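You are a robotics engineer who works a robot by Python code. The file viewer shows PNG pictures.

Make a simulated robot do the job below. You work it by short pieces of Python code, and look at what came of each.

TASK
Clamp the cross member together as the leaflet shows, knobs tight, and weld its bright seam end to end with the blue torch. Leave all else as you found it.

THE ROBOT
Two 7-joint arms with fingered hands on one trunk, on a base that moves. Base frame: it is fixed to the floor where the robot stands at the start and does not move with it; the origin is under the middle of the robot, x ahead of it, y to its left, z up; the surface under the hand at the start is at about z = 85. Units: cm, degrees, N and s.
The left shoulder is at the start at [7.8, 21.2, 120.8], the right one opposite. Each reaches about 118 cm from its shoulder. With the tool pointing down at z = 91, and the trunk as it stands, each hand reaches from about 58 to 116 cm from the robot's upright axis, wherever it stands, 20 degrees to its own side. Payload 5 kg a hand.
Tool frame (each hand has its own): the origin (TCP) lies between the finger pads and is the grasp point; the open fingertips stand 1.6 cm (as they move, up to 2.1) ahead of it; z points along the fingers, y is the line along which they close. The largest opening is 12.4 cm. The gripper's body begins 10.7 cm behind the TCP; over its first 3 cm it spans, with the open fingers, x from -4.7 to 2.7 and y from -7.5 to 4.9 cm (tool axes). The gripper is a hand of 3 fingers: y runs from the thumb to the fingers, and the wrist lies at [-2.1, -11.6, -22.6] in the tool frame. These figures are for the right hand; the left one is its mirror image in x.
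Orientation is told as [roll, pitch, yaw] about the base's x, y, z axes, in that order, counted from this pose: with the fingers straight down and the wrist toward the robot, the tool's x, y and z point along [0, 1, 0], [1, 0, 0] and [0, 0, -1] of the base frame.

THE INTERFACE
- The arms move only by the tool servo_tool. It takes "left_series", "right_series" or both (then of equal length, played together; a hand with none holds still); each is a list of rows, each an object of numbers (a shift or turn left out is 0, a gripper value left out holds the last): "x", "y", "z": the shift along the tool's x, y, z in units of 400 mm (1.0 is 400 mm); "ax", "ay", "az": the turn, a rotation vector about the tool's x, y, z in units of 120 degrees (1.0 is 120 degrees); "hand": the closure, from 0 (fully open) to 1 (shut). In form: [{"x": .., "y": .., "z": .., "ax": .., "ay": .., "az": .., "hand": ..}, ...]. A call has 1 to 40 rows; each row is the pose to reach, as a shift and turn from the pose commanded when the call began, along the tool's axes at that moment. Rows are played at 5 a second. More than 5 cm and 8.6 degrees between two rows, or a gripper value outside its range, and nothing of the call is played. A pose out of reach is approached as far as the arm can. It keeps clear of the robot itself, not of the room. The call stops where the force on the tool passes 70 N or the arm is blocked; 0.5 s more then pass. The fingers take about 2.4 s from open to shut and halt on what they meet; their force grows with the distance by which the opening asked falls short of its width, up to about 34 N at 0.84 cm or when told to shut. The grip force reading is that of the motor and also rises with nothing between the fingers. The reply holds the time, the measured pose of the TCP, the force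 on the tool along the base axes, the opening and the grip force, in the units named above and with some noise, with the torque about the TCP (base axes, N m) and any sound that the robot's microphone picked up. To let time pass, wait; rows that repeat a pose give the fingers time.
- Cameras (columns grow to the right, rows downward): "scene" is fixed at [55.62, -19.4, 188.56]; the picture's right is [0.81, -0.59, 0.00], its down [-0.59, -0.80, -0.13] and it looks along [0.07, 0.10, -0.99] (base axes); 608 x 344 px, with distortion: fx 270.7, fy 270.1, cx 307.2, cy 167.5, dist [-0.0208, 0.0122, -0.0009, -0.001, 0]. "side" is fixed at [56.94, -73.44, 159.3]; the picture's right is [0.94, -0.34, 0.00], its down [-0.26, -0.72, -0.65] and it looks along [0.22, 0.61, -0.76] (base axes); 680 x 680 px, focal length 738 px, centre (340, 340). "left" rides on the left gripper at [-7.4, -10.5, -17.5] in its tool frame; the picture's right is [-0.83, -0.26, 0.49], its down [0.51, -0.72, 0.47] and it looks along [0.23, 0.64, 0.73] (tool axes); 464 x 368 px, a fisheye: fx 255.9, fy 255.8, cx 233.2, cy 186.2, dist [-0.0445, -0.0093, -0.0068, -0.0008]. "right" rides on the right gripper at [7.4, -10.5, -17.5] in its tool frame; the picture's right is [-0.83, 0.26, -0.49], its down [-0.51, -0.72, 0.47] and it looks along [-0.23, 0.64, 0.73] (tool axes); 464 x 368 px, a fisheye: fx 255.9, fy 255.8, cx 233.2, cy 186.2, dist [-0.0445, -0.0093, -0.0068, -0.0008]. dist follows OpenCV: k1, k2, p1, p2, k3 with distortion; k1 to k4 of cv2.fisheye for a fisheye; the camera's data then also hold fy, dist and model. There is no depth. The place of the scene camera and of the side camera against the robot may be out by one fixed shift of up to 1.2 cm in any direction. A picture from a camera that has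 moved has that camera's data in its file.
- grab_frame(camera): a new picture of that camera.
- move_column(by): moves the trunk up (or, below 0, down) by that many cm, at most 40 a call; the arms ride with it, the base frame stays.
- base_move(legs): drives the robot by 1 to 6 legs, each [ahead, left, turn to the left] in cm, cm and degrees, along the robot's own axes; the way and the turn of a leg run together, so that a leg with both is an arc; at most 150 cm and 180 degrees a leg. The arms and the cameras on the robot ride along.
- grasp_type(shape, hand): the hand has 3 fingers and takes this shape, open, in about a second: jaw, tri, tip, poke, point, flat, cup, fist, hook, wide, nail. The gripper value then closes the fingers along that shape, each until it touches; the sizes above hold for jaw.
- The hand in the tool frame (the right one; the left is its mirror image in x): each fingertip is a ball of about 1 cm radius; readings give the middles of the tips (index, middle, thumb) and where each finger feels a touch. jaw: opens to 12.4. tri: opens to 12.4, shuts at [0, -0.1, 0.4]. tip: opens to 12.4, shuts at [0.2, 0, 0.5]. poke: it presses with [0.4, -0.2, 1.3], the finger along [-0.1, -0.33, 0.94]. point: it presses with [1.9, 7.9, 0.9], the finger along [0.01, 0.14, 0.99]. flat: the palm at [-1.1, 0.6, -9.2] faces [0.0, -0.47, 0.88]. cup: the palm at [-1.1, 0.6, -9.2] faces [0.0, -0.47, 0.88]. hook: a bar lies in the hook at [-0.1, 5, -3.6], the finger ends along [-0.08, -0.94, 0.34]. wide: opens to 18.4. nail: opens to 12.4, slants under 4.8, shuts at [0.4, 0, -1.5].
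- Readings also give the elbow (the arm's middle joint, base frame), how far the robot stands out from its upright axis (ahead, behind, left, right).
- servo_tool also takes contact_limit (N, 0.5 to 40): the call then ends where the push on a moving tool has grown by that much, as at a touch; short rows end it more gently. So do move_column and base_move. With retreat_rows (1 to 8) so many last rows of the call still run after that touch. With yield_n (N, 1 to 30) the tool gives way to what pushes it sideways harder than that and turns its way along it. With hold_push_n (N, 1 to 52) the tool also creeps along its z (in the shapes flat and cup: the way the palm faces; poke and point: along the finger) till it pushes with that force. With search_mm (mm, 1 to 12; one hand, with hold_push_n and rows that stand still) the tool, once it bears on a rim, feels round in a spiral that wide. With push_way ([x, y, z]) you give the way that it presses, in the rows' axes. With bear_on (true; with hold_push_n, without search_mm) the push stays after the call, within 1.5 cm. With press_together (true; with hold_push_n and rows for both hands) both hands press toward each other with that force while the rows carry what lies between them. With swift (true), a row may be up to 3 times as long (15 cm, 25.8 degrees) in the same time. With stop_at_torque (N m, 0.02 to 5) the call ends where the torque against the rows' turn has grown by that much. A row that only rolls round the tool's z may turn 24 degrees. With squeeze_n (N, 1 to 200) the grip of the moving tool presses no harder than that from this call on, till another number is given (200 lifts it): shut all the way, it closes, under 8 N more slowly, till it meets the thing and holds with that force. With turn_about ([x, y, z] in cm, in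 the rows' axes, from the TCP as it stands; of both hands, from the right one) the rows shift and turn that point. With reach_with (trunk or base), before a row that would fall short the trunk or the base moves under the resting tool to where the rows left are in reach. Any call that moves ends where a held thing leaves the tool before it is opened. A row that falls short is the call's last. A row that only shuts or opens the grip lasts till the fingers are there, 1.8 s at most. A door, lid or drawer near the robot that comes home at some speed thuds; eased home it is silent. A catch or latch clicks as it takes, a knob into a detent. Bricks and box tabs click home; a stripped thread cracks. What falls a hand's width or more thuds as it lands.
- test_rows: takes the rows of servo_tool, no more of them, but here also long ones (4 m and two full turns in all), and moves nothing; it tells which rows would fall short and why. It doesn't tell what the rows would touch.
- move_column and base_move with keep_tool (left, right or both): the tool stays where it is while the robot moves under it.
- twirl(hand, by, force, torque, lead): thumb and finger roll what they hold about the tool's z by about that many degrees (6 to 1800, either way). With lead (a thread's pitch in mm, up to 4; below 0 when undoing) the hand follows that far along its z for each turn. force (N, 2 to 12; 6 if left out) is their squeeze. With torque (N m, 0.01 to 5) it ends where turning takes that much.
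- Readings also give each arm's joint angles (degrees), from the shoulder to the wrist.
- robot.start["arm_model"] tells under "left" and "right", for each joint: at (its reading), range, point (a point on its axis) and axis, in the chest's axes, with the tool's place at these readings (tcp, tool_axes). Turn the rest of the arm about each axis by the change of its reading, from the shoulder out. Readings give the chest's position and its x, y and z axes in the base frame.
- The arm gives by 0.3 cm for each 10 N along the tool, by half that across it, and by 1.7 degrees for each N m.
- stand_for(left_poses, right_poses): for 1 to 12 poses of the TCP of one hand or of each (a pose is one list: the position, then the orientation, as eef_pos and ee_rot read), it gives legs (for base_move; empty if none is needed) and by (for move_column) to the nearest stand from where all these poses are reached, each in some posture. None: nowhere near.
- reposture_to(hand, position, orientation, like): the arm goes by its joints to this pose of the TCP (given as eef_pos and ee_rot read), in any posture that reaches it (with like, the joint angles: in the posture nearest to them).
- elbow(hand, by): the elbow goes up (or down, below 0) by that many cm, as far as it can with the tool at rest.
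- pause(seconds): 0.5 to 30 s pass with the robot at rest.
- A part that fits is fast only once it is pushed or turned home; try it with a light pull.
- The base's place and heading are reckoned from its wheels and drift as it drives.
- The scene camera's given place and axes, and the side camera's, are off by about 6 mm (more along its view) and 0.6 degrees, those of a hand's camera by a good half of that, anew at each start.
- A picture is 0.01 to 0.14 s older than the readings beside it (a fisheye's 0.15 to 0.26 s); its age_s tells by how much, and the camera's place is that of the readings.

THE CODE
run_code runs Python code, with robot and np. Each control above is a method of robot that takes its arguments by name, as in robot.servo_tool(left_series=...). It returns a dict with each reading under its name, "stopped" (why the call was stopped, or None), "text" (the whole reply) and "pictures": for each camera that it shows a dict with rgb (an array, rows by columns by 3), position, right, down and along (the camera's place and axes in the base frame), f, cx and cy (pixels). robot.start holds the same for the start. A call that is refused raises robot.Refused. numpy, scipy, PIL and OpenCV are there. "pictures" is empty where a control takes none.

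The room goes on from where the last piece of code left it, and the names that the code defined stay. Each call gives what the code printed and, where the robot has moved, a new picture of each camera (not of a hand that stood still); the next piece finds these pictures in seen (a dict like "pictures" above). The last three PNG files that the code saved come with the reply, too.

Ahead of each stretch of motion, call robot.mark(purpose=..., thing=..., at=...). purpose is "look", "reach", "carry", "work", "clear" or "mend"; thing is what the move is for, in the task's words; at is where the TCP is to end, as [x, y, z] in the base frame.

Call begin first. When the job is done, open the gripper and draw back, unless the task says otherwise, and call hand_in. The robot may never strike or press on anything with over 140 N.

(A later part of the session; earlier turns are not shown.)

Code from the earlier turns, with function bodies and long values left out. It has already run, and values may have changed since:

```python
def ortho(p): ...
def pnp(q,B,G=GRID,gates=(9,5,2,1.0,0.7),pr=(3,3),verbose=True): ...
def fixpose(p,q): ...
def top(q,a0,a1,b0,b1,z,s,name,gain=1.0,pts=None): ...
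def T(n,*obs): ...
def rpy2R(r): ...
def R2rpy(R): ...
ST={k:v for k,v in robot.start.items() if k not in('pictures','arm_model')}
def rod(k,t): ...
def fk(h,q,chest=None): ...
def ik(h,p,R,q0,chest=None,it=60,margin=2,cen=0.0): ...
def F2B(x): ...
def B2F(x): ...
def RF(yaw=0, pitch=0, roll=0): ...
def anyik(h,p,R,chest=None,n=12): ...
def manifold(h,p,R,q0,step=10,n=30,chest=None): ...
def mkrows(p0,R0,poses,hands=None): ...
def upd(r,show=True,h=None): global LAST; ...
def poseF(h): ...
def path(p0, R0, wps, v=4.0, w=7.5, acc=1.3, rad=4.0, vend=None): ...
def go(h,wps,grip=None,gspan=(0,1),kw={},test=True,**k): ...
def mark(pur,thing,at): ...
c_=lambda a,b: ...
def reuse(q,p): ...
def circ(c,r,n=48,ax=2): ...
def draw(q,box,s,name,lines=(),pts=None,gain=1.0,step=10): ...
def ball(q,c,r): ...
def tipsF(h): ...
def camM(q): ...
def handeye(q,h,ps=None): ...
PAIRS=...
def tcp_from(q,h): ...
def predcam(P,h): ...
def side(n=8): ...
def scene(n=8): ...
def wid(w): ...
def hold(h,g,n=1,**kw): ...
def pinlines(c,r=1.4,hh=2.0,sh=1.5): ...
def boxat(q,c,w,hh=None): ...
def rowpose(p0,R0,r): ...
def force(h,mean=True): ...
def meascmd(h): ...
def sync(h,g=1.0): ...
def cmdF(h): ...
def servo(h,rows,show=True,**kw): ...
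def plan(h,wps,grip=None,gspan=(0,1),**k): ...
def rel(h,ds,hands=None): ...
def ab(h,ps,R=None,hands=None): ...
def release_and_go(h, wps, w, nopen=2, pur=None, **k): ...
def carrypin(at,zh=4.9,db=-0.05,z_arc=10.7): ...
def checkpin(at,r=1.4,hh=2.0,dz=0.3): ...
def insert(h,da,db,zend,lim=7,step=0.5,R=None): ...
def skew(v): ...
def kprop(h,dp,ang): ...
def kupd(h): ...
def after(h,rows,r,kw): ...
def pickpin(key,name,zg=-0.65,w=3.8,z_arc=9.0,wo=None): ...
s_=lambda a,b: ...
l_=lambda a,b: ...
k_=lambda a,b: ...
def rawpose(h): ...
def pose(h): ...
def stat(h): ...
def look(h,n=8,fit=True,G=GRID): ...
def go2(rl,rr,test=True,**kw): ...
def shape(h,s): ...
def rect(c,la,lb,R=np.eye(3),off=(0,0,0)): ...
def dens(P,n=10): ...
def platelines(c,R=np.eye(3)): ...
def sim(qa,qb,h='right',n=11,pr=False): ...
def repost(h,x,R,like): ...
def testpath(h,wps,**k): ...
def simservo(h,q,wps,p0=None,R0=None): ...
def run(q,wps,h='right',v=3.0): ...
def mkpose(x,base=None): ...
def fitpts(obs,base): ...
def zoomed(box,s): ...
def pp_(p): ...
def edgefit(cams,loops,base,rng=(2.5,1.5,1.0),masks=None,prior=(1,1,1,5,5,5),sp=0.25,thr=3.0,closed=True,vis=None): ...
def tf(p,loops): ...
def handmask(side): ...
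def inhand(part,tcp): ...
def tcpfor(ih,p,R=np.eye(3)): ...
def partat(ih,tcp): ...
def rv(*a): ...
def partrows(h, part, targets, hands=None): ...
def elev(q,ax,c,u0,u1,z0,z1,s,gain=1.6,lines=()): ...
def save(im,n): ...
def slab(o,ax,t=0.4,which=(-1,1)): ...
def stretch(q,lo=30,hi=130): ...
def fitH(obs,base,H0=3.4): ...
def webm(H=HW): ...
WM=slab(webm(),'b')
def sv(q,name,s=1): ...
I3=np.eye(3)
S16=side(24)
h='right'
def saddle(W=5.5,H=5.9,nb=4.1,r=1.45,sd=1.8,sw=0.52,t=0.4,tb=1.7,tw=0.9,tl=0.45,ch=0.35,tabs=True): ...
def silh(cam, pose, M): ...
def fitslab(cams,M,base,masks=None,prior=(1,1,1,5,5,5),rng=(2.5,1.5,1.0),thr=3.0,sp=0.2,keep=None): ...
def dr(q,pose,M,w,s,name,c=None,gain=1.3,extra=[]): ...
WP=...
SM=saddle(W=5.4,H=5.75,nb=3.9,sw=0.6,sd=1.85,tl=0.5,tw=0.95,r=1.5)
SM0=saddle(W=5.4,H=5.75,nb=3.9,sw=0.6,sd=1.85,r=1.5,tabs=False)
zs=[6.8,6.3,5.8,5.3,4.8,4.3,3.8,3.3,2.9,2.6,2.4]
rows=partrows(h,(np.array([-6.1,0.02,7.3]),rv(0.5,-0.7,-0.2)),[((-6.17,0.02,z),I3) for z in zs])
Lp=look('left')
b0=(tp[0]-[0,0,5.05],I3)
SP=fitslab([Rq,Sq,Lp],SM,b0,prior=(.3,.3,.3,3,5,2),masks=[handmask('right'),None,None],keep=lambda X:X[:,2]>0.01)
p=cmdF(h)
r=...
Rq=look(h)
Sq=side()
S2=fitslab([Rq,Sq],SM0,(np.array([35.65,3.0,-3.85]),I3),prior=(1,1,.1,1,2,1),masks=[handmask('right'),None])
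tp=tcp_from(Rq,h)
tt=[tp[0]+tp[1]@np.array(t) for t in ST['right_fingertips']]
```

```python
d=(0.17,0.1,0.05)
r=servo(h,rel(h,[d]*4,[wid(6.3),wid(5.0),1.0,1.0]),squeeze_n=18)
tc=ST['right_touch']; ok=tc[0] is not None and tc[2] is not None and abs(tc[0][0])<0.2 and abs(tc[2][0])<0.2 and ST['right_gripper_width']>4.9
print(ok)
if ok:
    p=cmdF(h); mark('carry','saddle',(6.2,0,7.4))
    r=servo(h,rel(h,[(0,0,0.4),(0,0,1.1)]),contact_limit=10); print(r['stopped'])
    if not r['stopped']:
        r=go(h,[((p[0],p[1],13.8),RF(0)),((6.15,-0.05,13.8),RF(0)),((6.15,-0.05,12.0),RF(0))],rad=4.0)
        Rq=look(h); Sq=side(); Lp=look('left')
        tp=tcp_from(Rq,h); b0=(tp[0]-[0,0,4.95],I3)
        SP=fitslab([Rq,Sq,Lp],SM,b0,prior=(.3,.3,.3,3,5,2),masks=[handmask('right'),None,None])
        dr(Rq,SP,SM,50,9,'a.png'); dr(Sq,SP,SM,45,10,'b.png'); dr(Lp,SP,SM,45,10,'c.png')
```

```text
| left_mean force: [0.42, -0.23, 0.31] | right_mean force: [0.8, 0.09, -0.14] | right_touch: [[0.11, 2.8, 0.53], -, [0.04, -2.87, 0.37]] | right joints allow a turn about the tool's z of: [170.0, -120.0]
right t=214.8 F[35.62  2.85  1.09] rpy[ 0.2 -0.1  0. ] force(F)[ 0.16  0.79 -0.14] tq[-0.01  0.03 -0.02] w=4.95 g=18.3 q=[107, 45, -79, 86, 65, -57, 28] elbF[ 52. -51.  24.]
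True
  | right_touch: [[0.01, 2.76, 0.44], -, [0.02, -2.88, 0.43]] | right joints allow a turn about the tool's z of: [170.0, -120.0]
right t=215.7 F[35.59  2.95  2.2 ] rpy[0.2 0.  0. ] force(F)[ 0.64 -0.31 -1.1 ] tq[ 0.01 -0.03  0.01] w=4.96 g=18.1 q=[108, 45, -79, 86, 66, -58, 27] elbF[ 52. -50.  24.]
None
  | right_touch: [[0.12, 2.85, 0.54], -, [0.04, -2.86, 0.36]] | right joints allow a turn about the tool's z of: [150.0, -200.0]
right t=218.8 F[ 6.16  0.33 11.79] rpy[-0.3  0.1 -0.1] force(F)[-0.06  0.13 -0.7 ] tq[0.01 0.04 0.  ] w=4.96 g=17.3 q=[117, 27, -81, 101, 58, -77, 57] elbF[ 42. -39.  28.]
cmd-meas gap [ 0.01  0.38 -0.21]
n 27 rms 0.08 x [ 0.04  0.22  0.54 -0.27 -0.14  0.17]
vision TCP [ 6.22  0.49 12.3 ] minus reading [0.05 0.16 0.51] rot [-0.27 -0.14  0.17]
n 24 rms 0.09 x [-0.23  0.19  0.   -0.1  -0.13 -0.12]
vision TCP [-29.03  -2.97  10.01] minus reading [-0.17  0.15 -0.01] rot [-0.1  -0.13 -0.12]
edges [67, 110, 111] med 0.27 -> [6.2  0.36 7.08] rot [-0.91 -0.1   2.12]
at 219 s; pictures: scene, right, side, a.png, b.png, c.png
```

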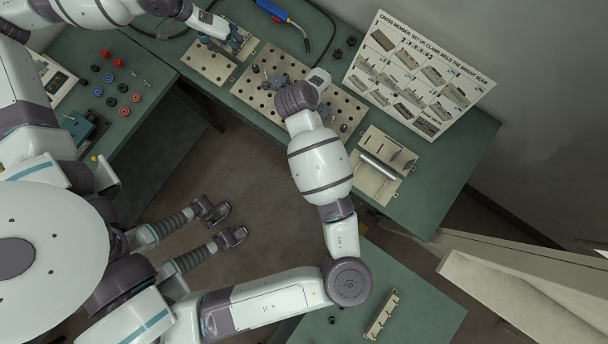

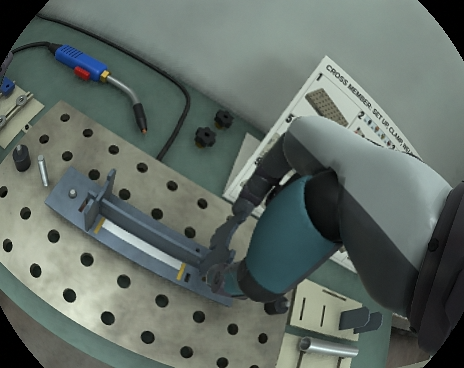

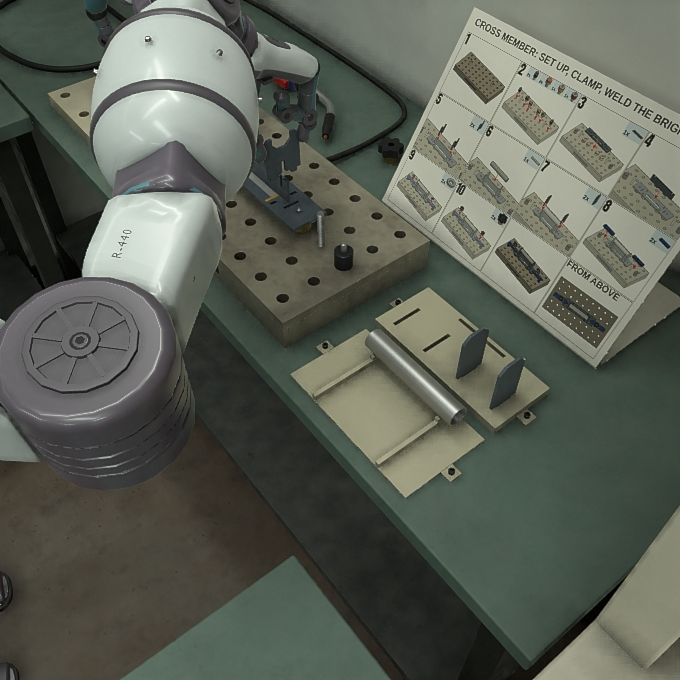

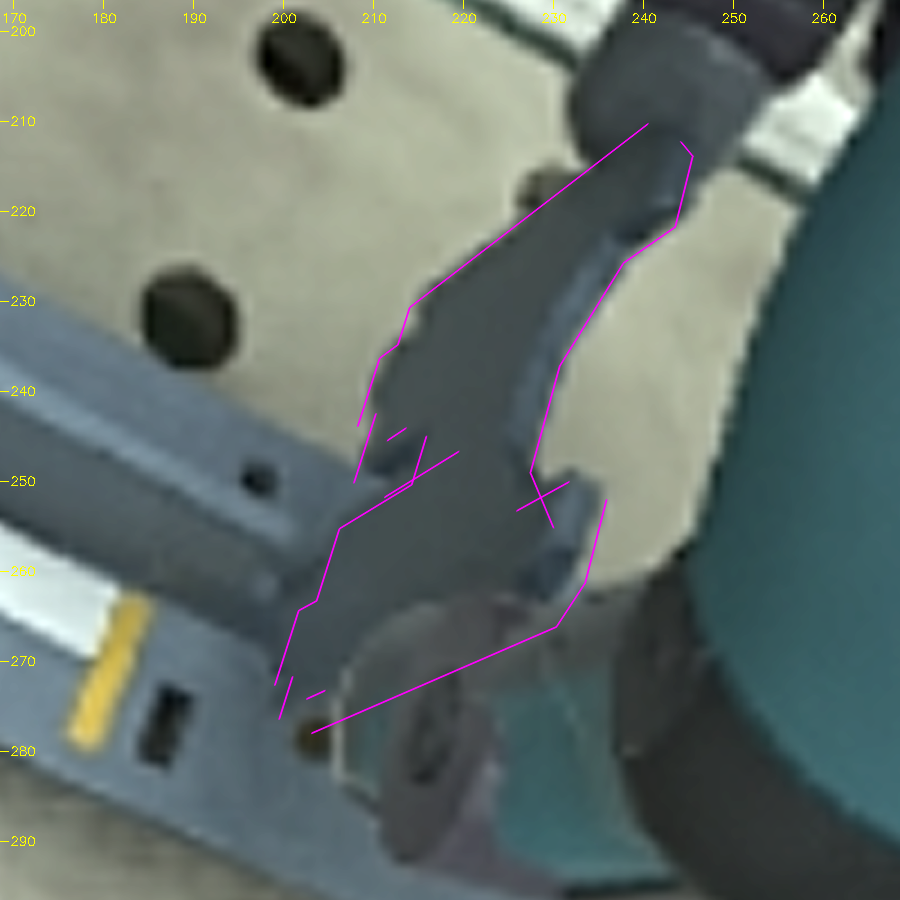

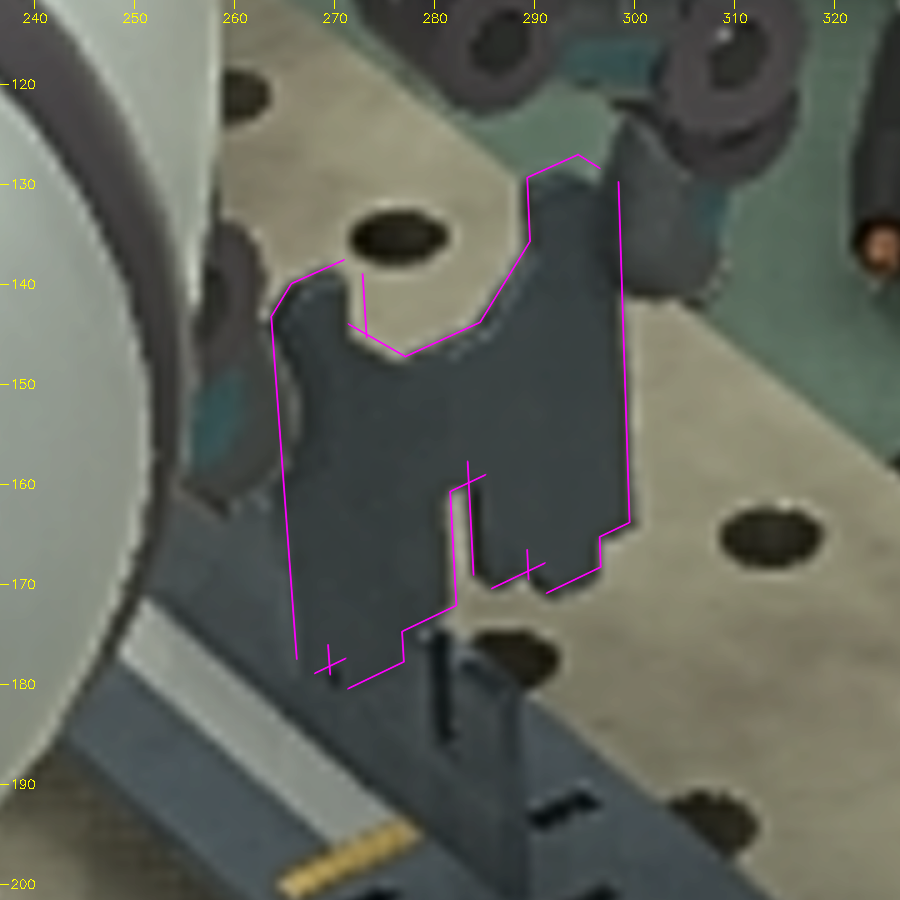

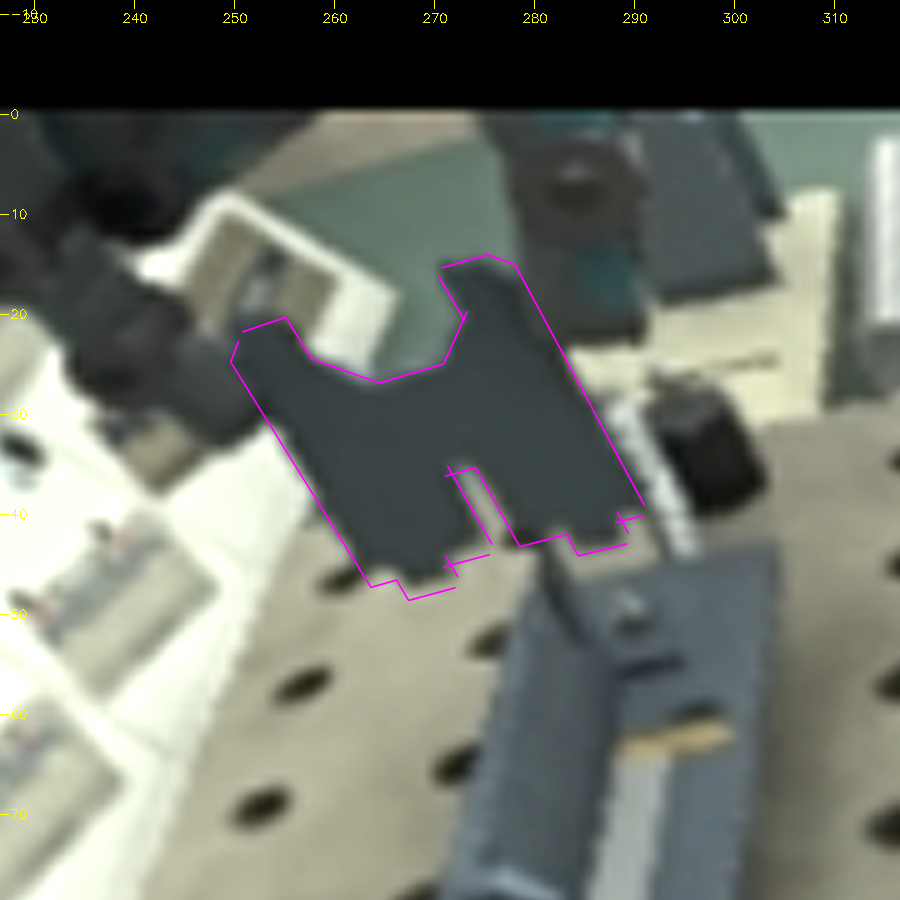

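```python
Rq=look(h); Sq=side(); Lp=look('left')
tp=tcp_from(Rq,h); b0=(tp[0]-[0,0,4.95],I3)
SM=saddle(W=5.4,H=5.6,nb=3.9,sw=0.6,sd=1.85,tl=0.5,tw=0.95,r=1.5)
hm=handmask('right')
SP=fitslab([Rq,Sq,Lp],SM,b0,prior=(.3,.3,.3,1,2,0.7),masks=[lambda uv,X:hm(uv,X)&~((X[:,1]<-2.3)),None,None])
SPb=fitslab([Sq,Lp],SM,b0,prior=(.3,.3,.3,1,2,0.7))
dr(Rq,SP,SM,50,9,'a.png'); dr(Sq,SP,SM,45,10,'b.png',extra=tf((np.array([0,0.03,2.6]),I3),WM)); dr(Lp,SP,SM,45,10,'c.png',extra=tf((np.array([0,0.03,2.6]),I3),WM)); print(cmdF(h))
```

```text
n 27 rms 0.08 x [ 0.04  0.22  0.54 -0.27 -0.14  0.17]
vision TCP [ 6.22  0.49 12.3 ] minus reading [0.05 0.16 0.51] rot [-0.27 -0.14  0.17]
n 24 rms 0.09 x [-0.23  0.19  0.   -0.1  -0.13 -0.12]
vision TCP [-29.03  -2.97  10.01] minus reading [-0.17  0.15 -0.01] rot [-0.1  -0.13 -0.12]
edges [74, 95, 118] med 0.27 -> [6.17 0.37 7.15] rot [-0.65  0.03  1.66]
edges [104, 122] med 0.22 -> [6.32 0.34 7.11] rot [-0.84 -2.07  1.55]
[ 6.16  0.3  11.81]
at 219 s; pictures: a.png, b.png, c.png
```

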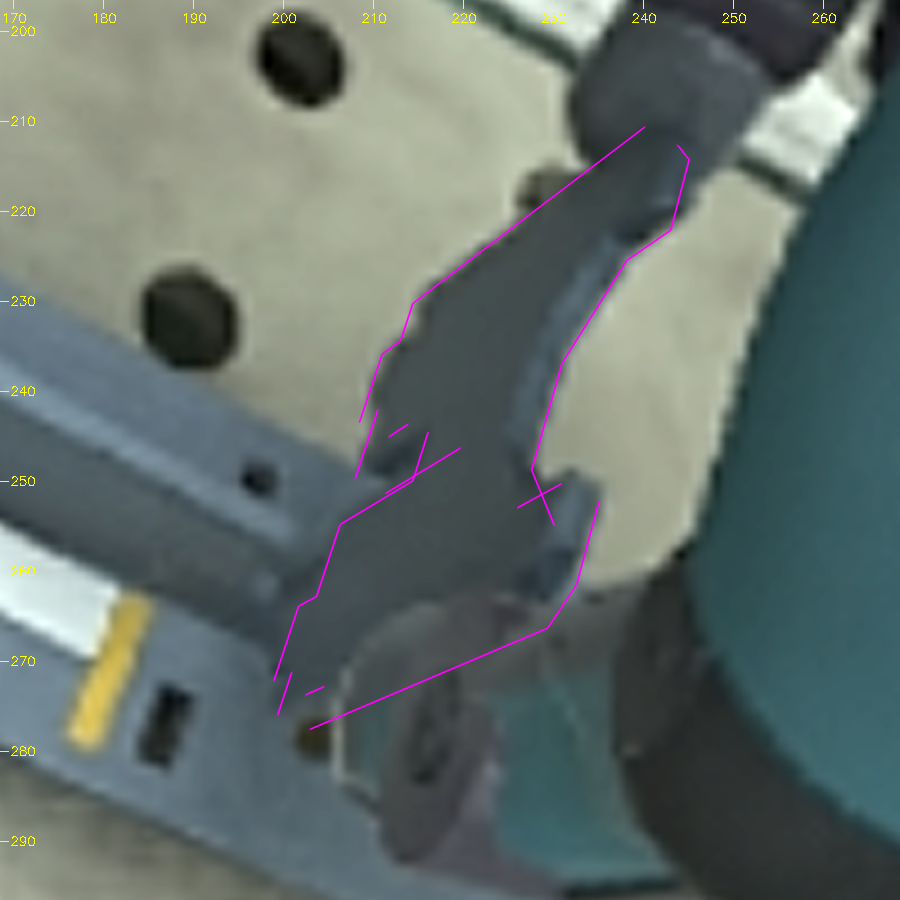

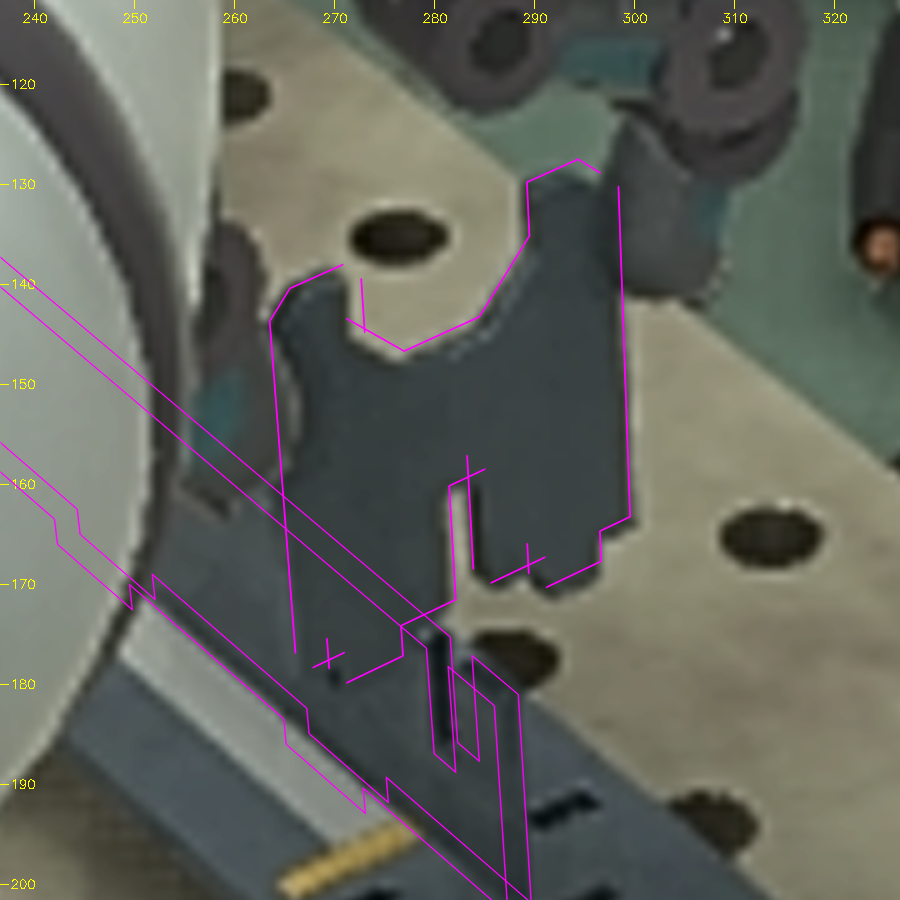

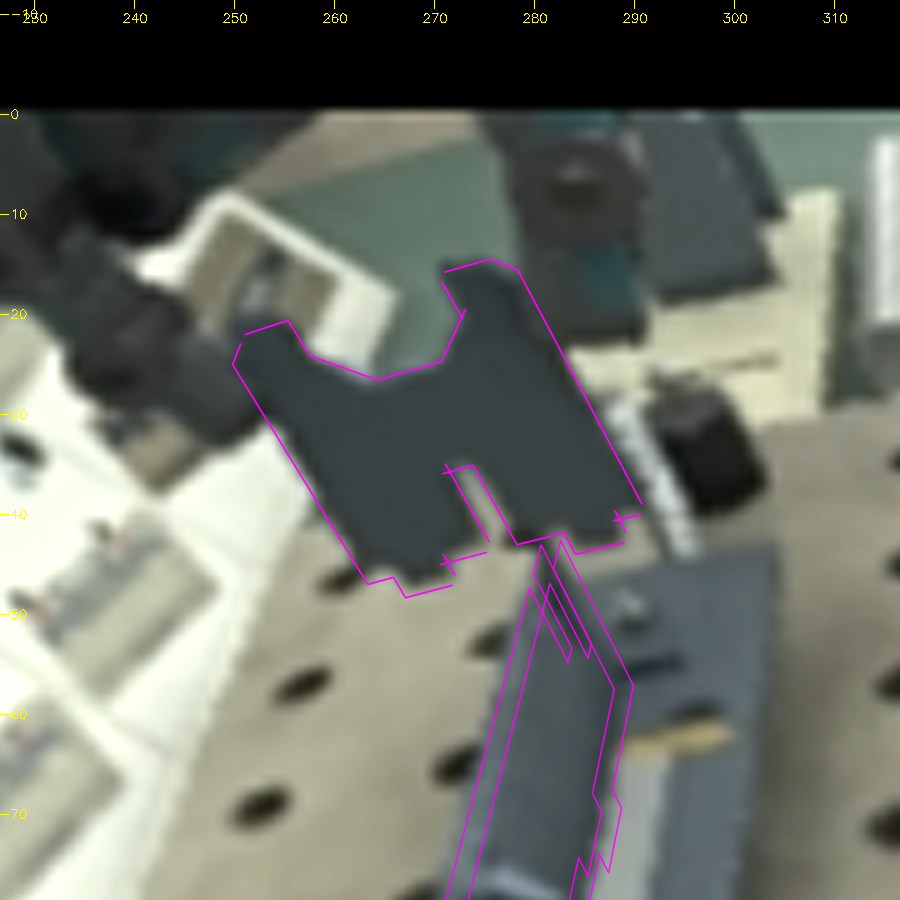

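```python
mark('work','saddle',(6.2,0,7.4))
zs=[6.9,6.5,6.0,5.5,5.0,4.5,4.0,3.5,3.1,2.7,2.4]
rows=partrows(h,(np.array([6.22,0.35,7.1]),rv(-0.6,-0.7,1.4)),[((6.2,0.08,z),I3) for z in zs])
r=servo(h,rows,contact_limit=6); print(r['stopped'],ST['right_touch'])
Rq=look(h); Sq=side(); Lp=look('left')
tp=tcp_from(Rq,h); b0=(tp[0]-[0,0,5.0],I3)
SP=fitslab([Rq,Sq,Lp],SM,b0,prior=(.3,.3,.3,3,5,2),masks=[handmask('right'),None,None],keep=lambda X:X[:,2]>0.01)
dr(Rq,SP,SM,50,9,'a.png'); dr(Sq,SP,SM,45,10,'b.png'); dr(Lp,SP,SM,45,10,'c.png');
```

```text
STOPPED: stopped in row 8 (right hand): the force on the tool changed by as much as was asked; the commanded pose now lies on the row's line, as far along as the tool got
  | right_touch: [[0.07, 2.75, 0.52], -, [0.0, -2.79, 0.3]] | right joints allow a turn about the tool's z of: [130.0, -210.0] | stopped in row 8 (right hand): the force on the tool changed by as much as was asked; the commanded pose now lies on the row's line, as far along as the tool got
right t=221.0 F[ 6.13 -0.17  9.04] rpy[ 0.4 -0.7 -1. ] force(F)[-1.49  0.59 -1.1 ] tq[ 0.03 -0.02  0.01] w=4.91 g=18.1 q=[114, 28, -82, 103, 55, -76, 60] elbF[ 43. -39.  26.]
stopped in row 8 (right hand): the force on the tool changed by as much as was asked; the commanded pose now lies on the row's line, as far along as the tool got [[0.07, 2.75, 0.52], None, [0.0, -2.79, 0.3]]
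n 21 rms 0.08 x [ 0.09  0.23  0.04 -0.21 -0.18  0.12]
vision TCP [6.25 0.01 9.06] minus reading [0.13 0.18 0.02] rot [-0.21 -0.18  0.12]
n 24 rms 0.07 x [-0.13  0.06 -0.02  0.   -0.03 -0.1 ]
vision TCP [-29.05  -2.93   9.96] minus reading [-0.1   0.05 -0.02] rot [ 0.   -0.03 -0.1 ]
edges [63, 98, 84] med 0.22 -> [6.14 0.02 4.27] rot [ 1.64 -0.44 -1.1 ]
at 221 s; pictures: scene, right, side, a.png, b.png, c.png
```

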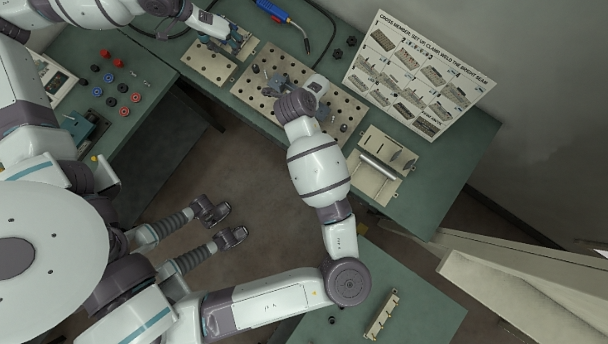

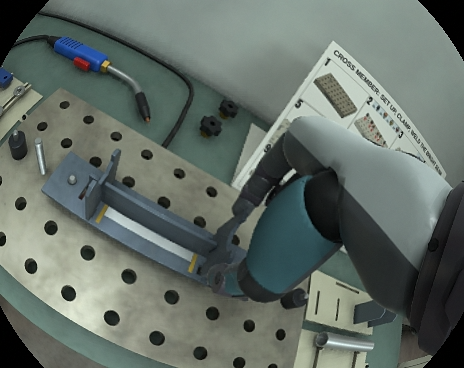

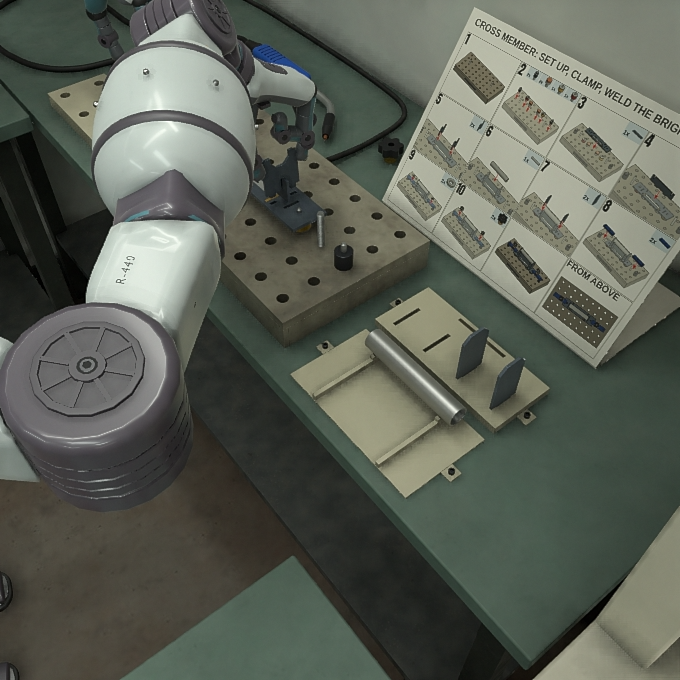

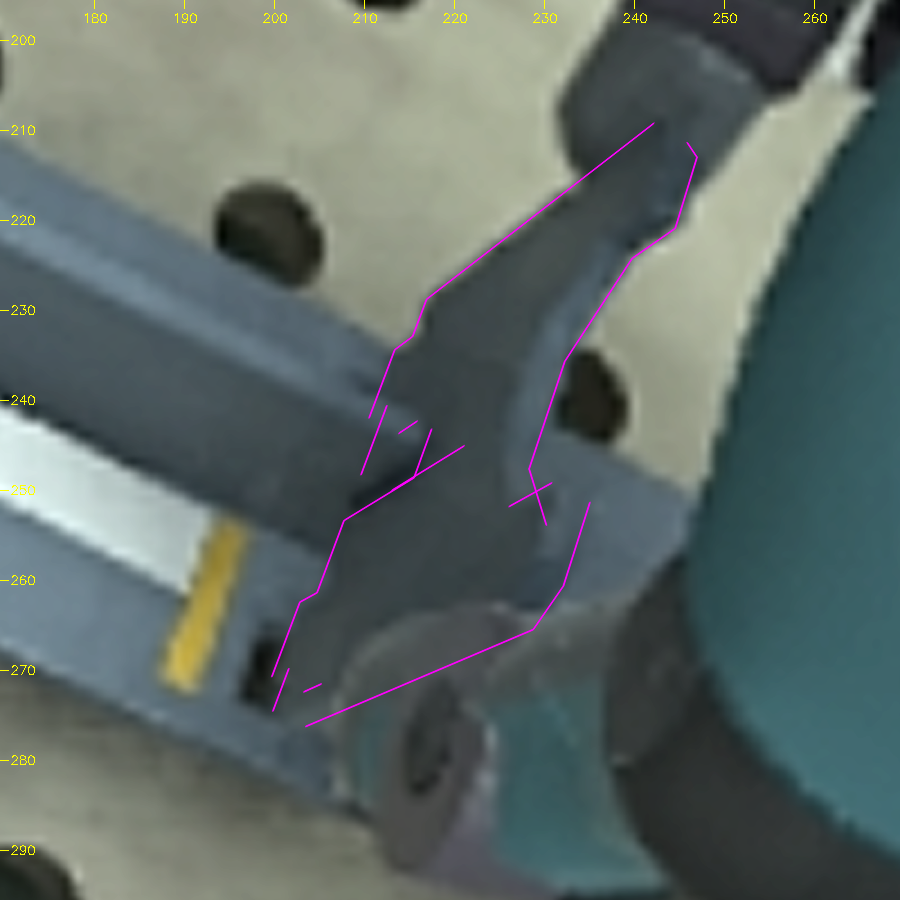

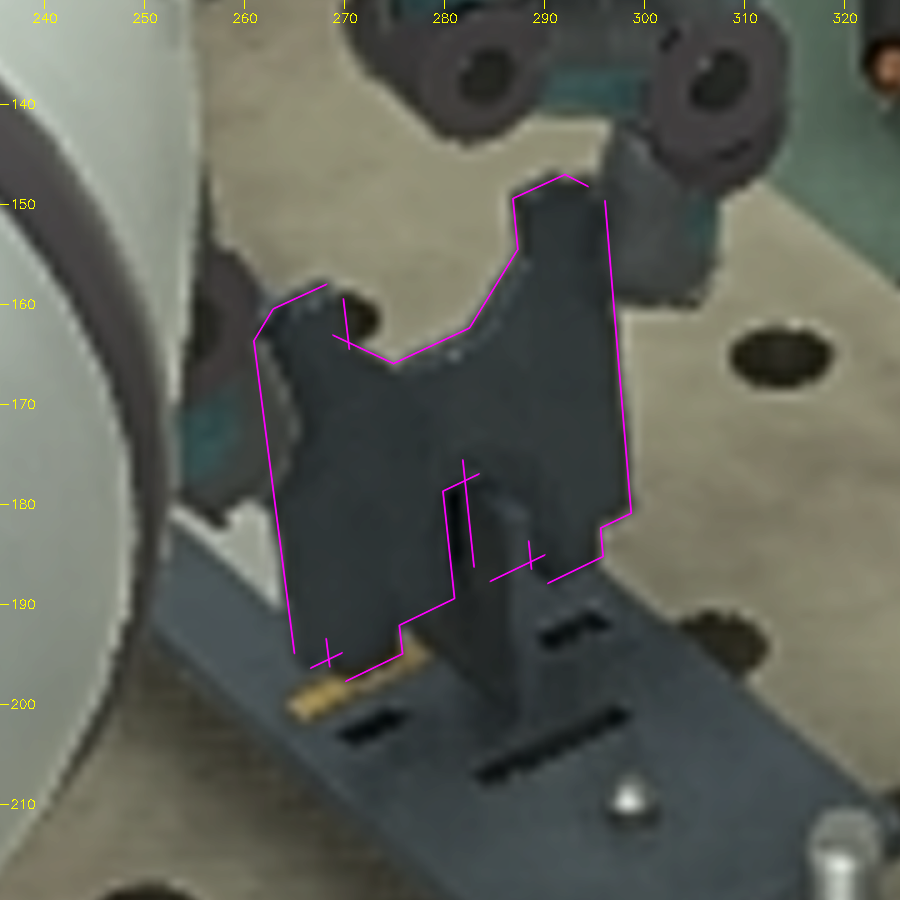

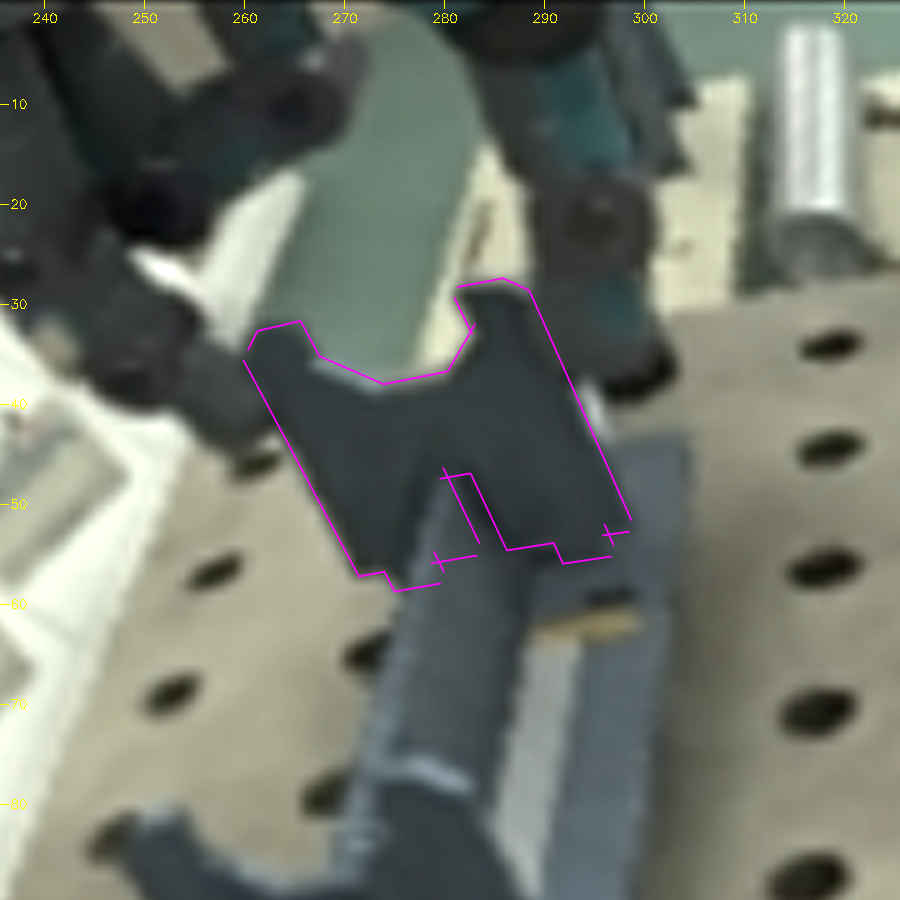

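```python
zs=[4.1,3.8,3.5,3.2,2.9,2.65,2.42]
rows=partrows(h,(np.array([6.18,0.02,4.27]),rv(1.2,-0.4,-0.9)),[((6.14,0.07,z),I3) for z in zs])
r=servo(h,rows,contact_limit=7); print(r['stopped'],ST['right_touch'])
Rq=look(h); Sq=side(); Lp=look('left')
tp=tcp_from(Rq,h); b0=(tp[0]-[0,0,4.85],I3)
SP=fitslab([Rq,Sq,Lp],SM,b0,prior=(.3,.3,.3,3,5,2),masks=[handmask('right'),None,None],keep=lambda X:X[:,2]>0.01)
dr(Rq,SP,SM,50,9,'a.png'); dr(Sq,SP,SM,45,10,'b.png'); dr(Lp,SP,SM,45,10,'c.png');
```

```text
| right_touch: [[0.12, 2.68, 0.51], -, [-0.06, -2.84, 0.45]] | right joints allow a turn about the tool's z of: [130.0, -200.0]
right t=222.8 F[6.3  0.04 7.44] rpy[ 1.   0.2 -0.4] force(F)[-0.8   1.42  1.  ] tq[-0.03  0.02  0.  ] w=4.91 g=17.9 q=[113, 28, -82, 102, 55, -75, 59] elbF[ 43. -39.  25.]
None [[0.12, 2.68, 0.51], None, [-0.06, -2.84, 0.45]]
n 20 rms 0.09 x [-0.07  0.23  0.11 -0.36 -0.22  0.05]
vision TCP [6.29 0.17 7.51] minus reading [-0.01  0.13  0.07] rot [-0.36 -0.22  0.05]
n 24 rms 0.08 x [-0.13  0.01 -0.02  0.06 -0.05 -0.11]
vision TCP [-29.05  -3.    10.  ] minus reading [-0.09  0.02 -0.01] rot [ 0.06 -0.05 -0.11]
edges [47, 86, 88] med 0.23 -> [6.15 0.13 2.65] rot [ 0.88  0.07 -0.31]
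at 223 s; pictures: scene, right, side, a.png, b.png, c.png
```

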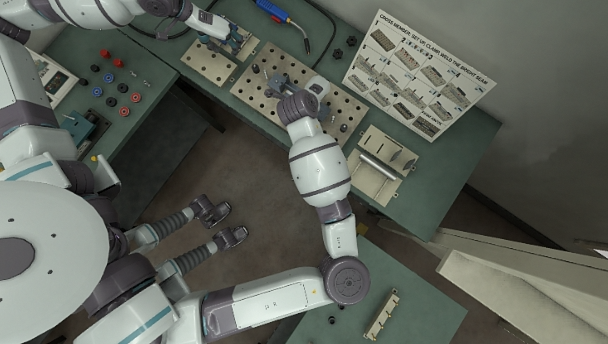

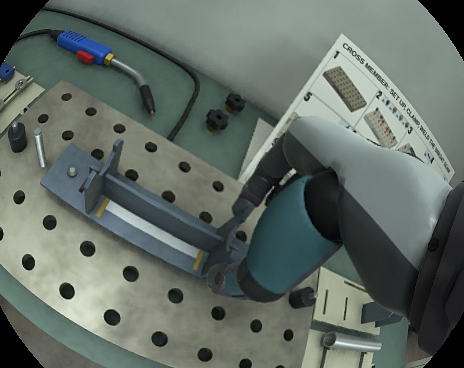

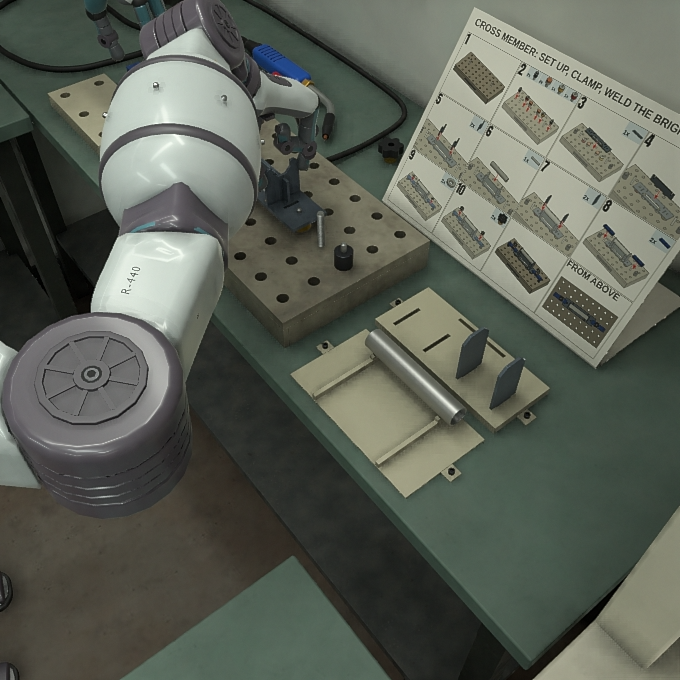

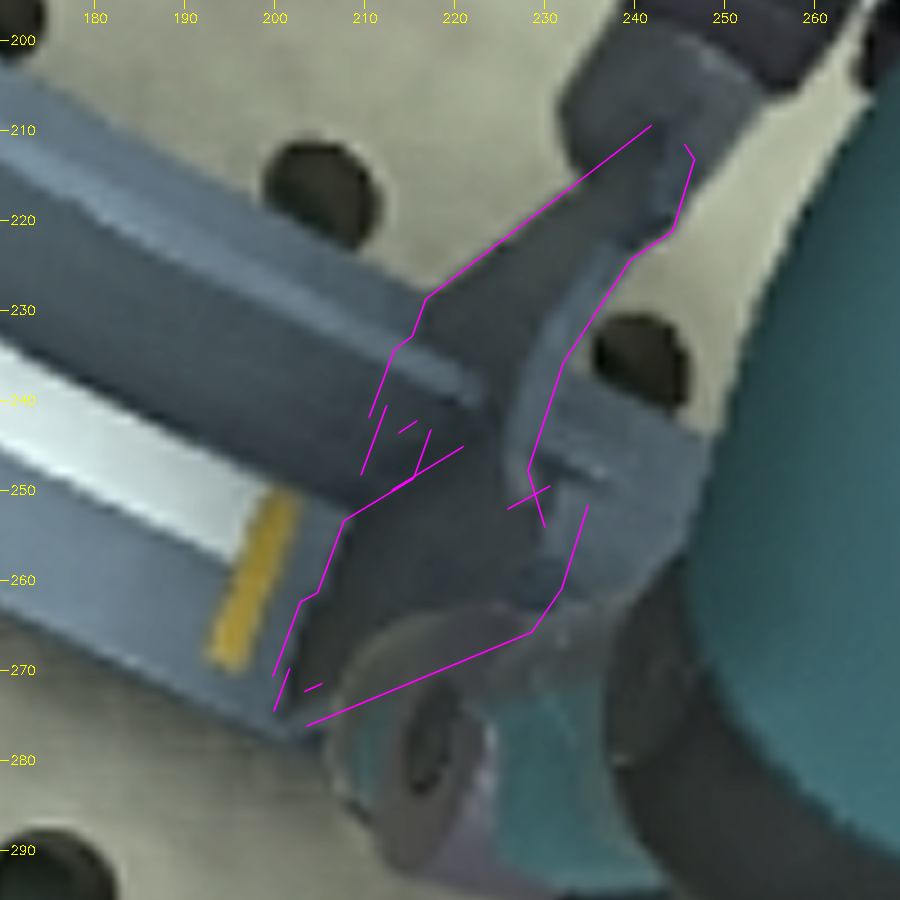

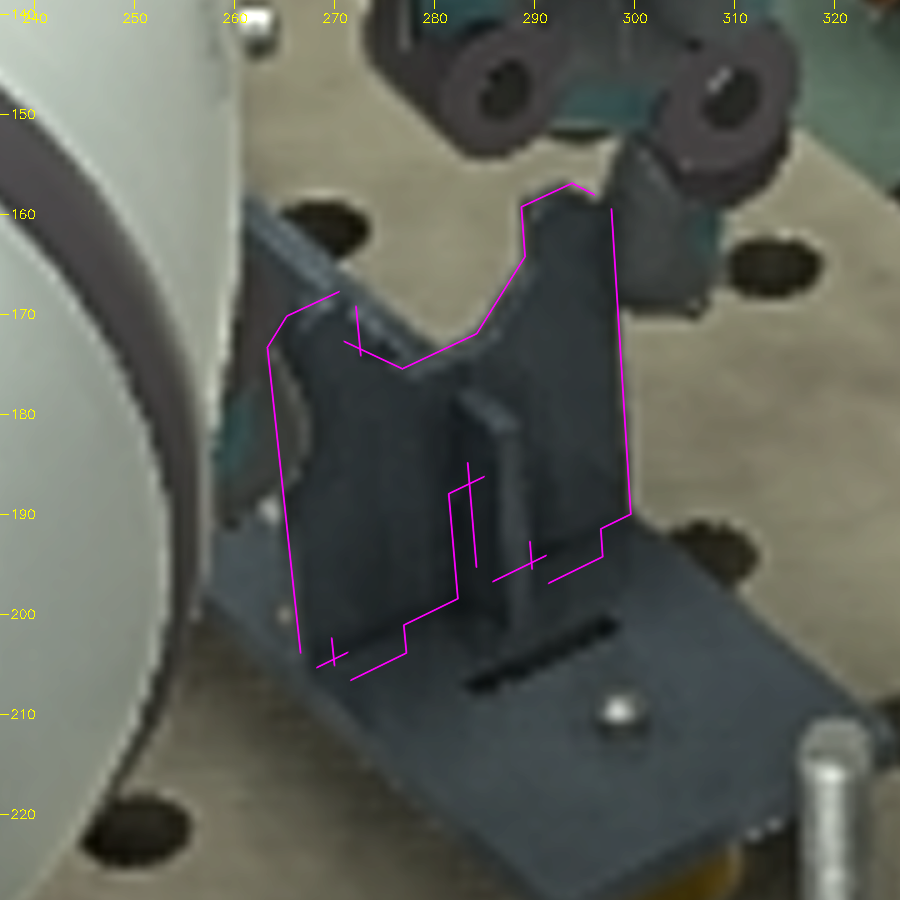

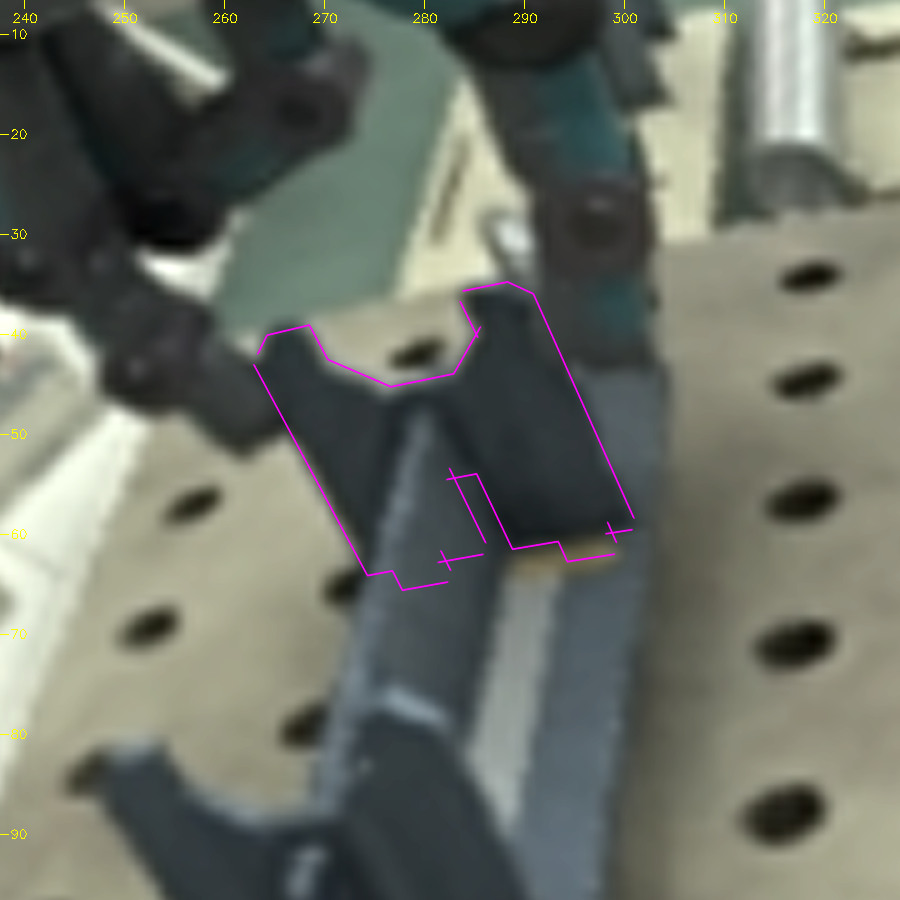

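```python
def tubeM(Lh=7.8,r=1.4):
    def M(c,pose):
        cc=(np.array(c['position'])-pose[0])@pose[1]; d=np.hypot(cc[1],cc[2]); th=np.arctan2(cc[2],cc[1]); al=np.arccos(r/d); S=[]
        P=lambda x,t:np.array([x,r*np.cos(t),r*np.sin(t)])
        for t in (th+al,th-al): S.append(np.array([P(-Lh,t),P(Lh,t)]))
        for x in (-Lh,Lh):
            vis=(cc[0]-x)*np.sign(x)>0
            ts=np.linspace(th+al,th+2*np.pi-al,15) if vis else np.linspace(th-al,th+al,15)
            for t0,t1 in zip(ts[:-1],ts[1:]): S.append(np.array([P(x,t0),P(x,t1)]))
        return S
    return M
for i,(q,_) in enumerate(PAIRS['right'][-12:]): print(i-12,tcp_from(q,'right')[0])
near=[q for q,_ in PAIRS['right'][-12:] if tcp_from(q,'right')[0][0]>25]
hm=handmask('right')
def hm2(uv,X): return hm(uv,X)&~((uv[:,0]>190)&(uv[:,0]<290)&(uv[:,1]<318))
TB0=(np.array([38.55,-3.78,-2.2]),I3)
for Lh in (7.7,7.8,7.9):
    TB=fitslab([S16]+near,tubeM(Lh),TB0,prior=(1,1,1,.01,1,2),masks=[None]+[hm2]*len(near))
TM=tubeM(7.8); TB=fitslab([S16]+near,TM,TB0,prior=(1,1,1,.01,1,2),masks=[None]+[hm2]*len(near))
draw(S16,boxat(S16,TB[0],62),8,'a.png',lines=tf(TB,TM(S16,TB)))
q=near[-1]; draw(q,(125,255,315,368),6,'b.png',lines=tf(TB,TM(q,TB)))
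q=near[0]; draw(q,(160,285,315,368),7,'c.png',lines=tf(TB,TM(q,TB)));
```

```text
-12 [-0.19  0.21  5.68]
-11 [-0.05  0.29  5.14]
-10 [-0.05  0.29  5.14]
-9 [30.07  3.29  6.67]
-8 [29.86  2.73  1.19]
-7 [-6.19 -0.05 12.35]
-6 [-6.22  0.19  7.51]
-5 [35.48  2.96  1.09]
-4 [ 6.22  0.49 12.3 ]
-3 [ 6.22  0.49 12.3 ]
-2 [6.25 0.01 9.06]
-1 [6.29 0.17 7.51]
edges [177, 139, 124, 126] med 0.1 -> [38.5  -3.73 -2.32] rot [-0.   -0.22 -0.07]
edges [176, 139, 131, 124] med 0.1 -> [38.57 -3.71 -2.35] rot [-0.    0.21  0.06]
edges [173, 134, 122, 122] med 0.11 -> [38.69 -3.72 -2.34] rot [-0.   -0.   -0.01]
edges [176, 139, 131, 124] med 0.1 -> [38.57 -3.71 -2.35] rot [-0.    0.21  0.06]
at 223 s; pictures: a.png, b.png, c.png
```

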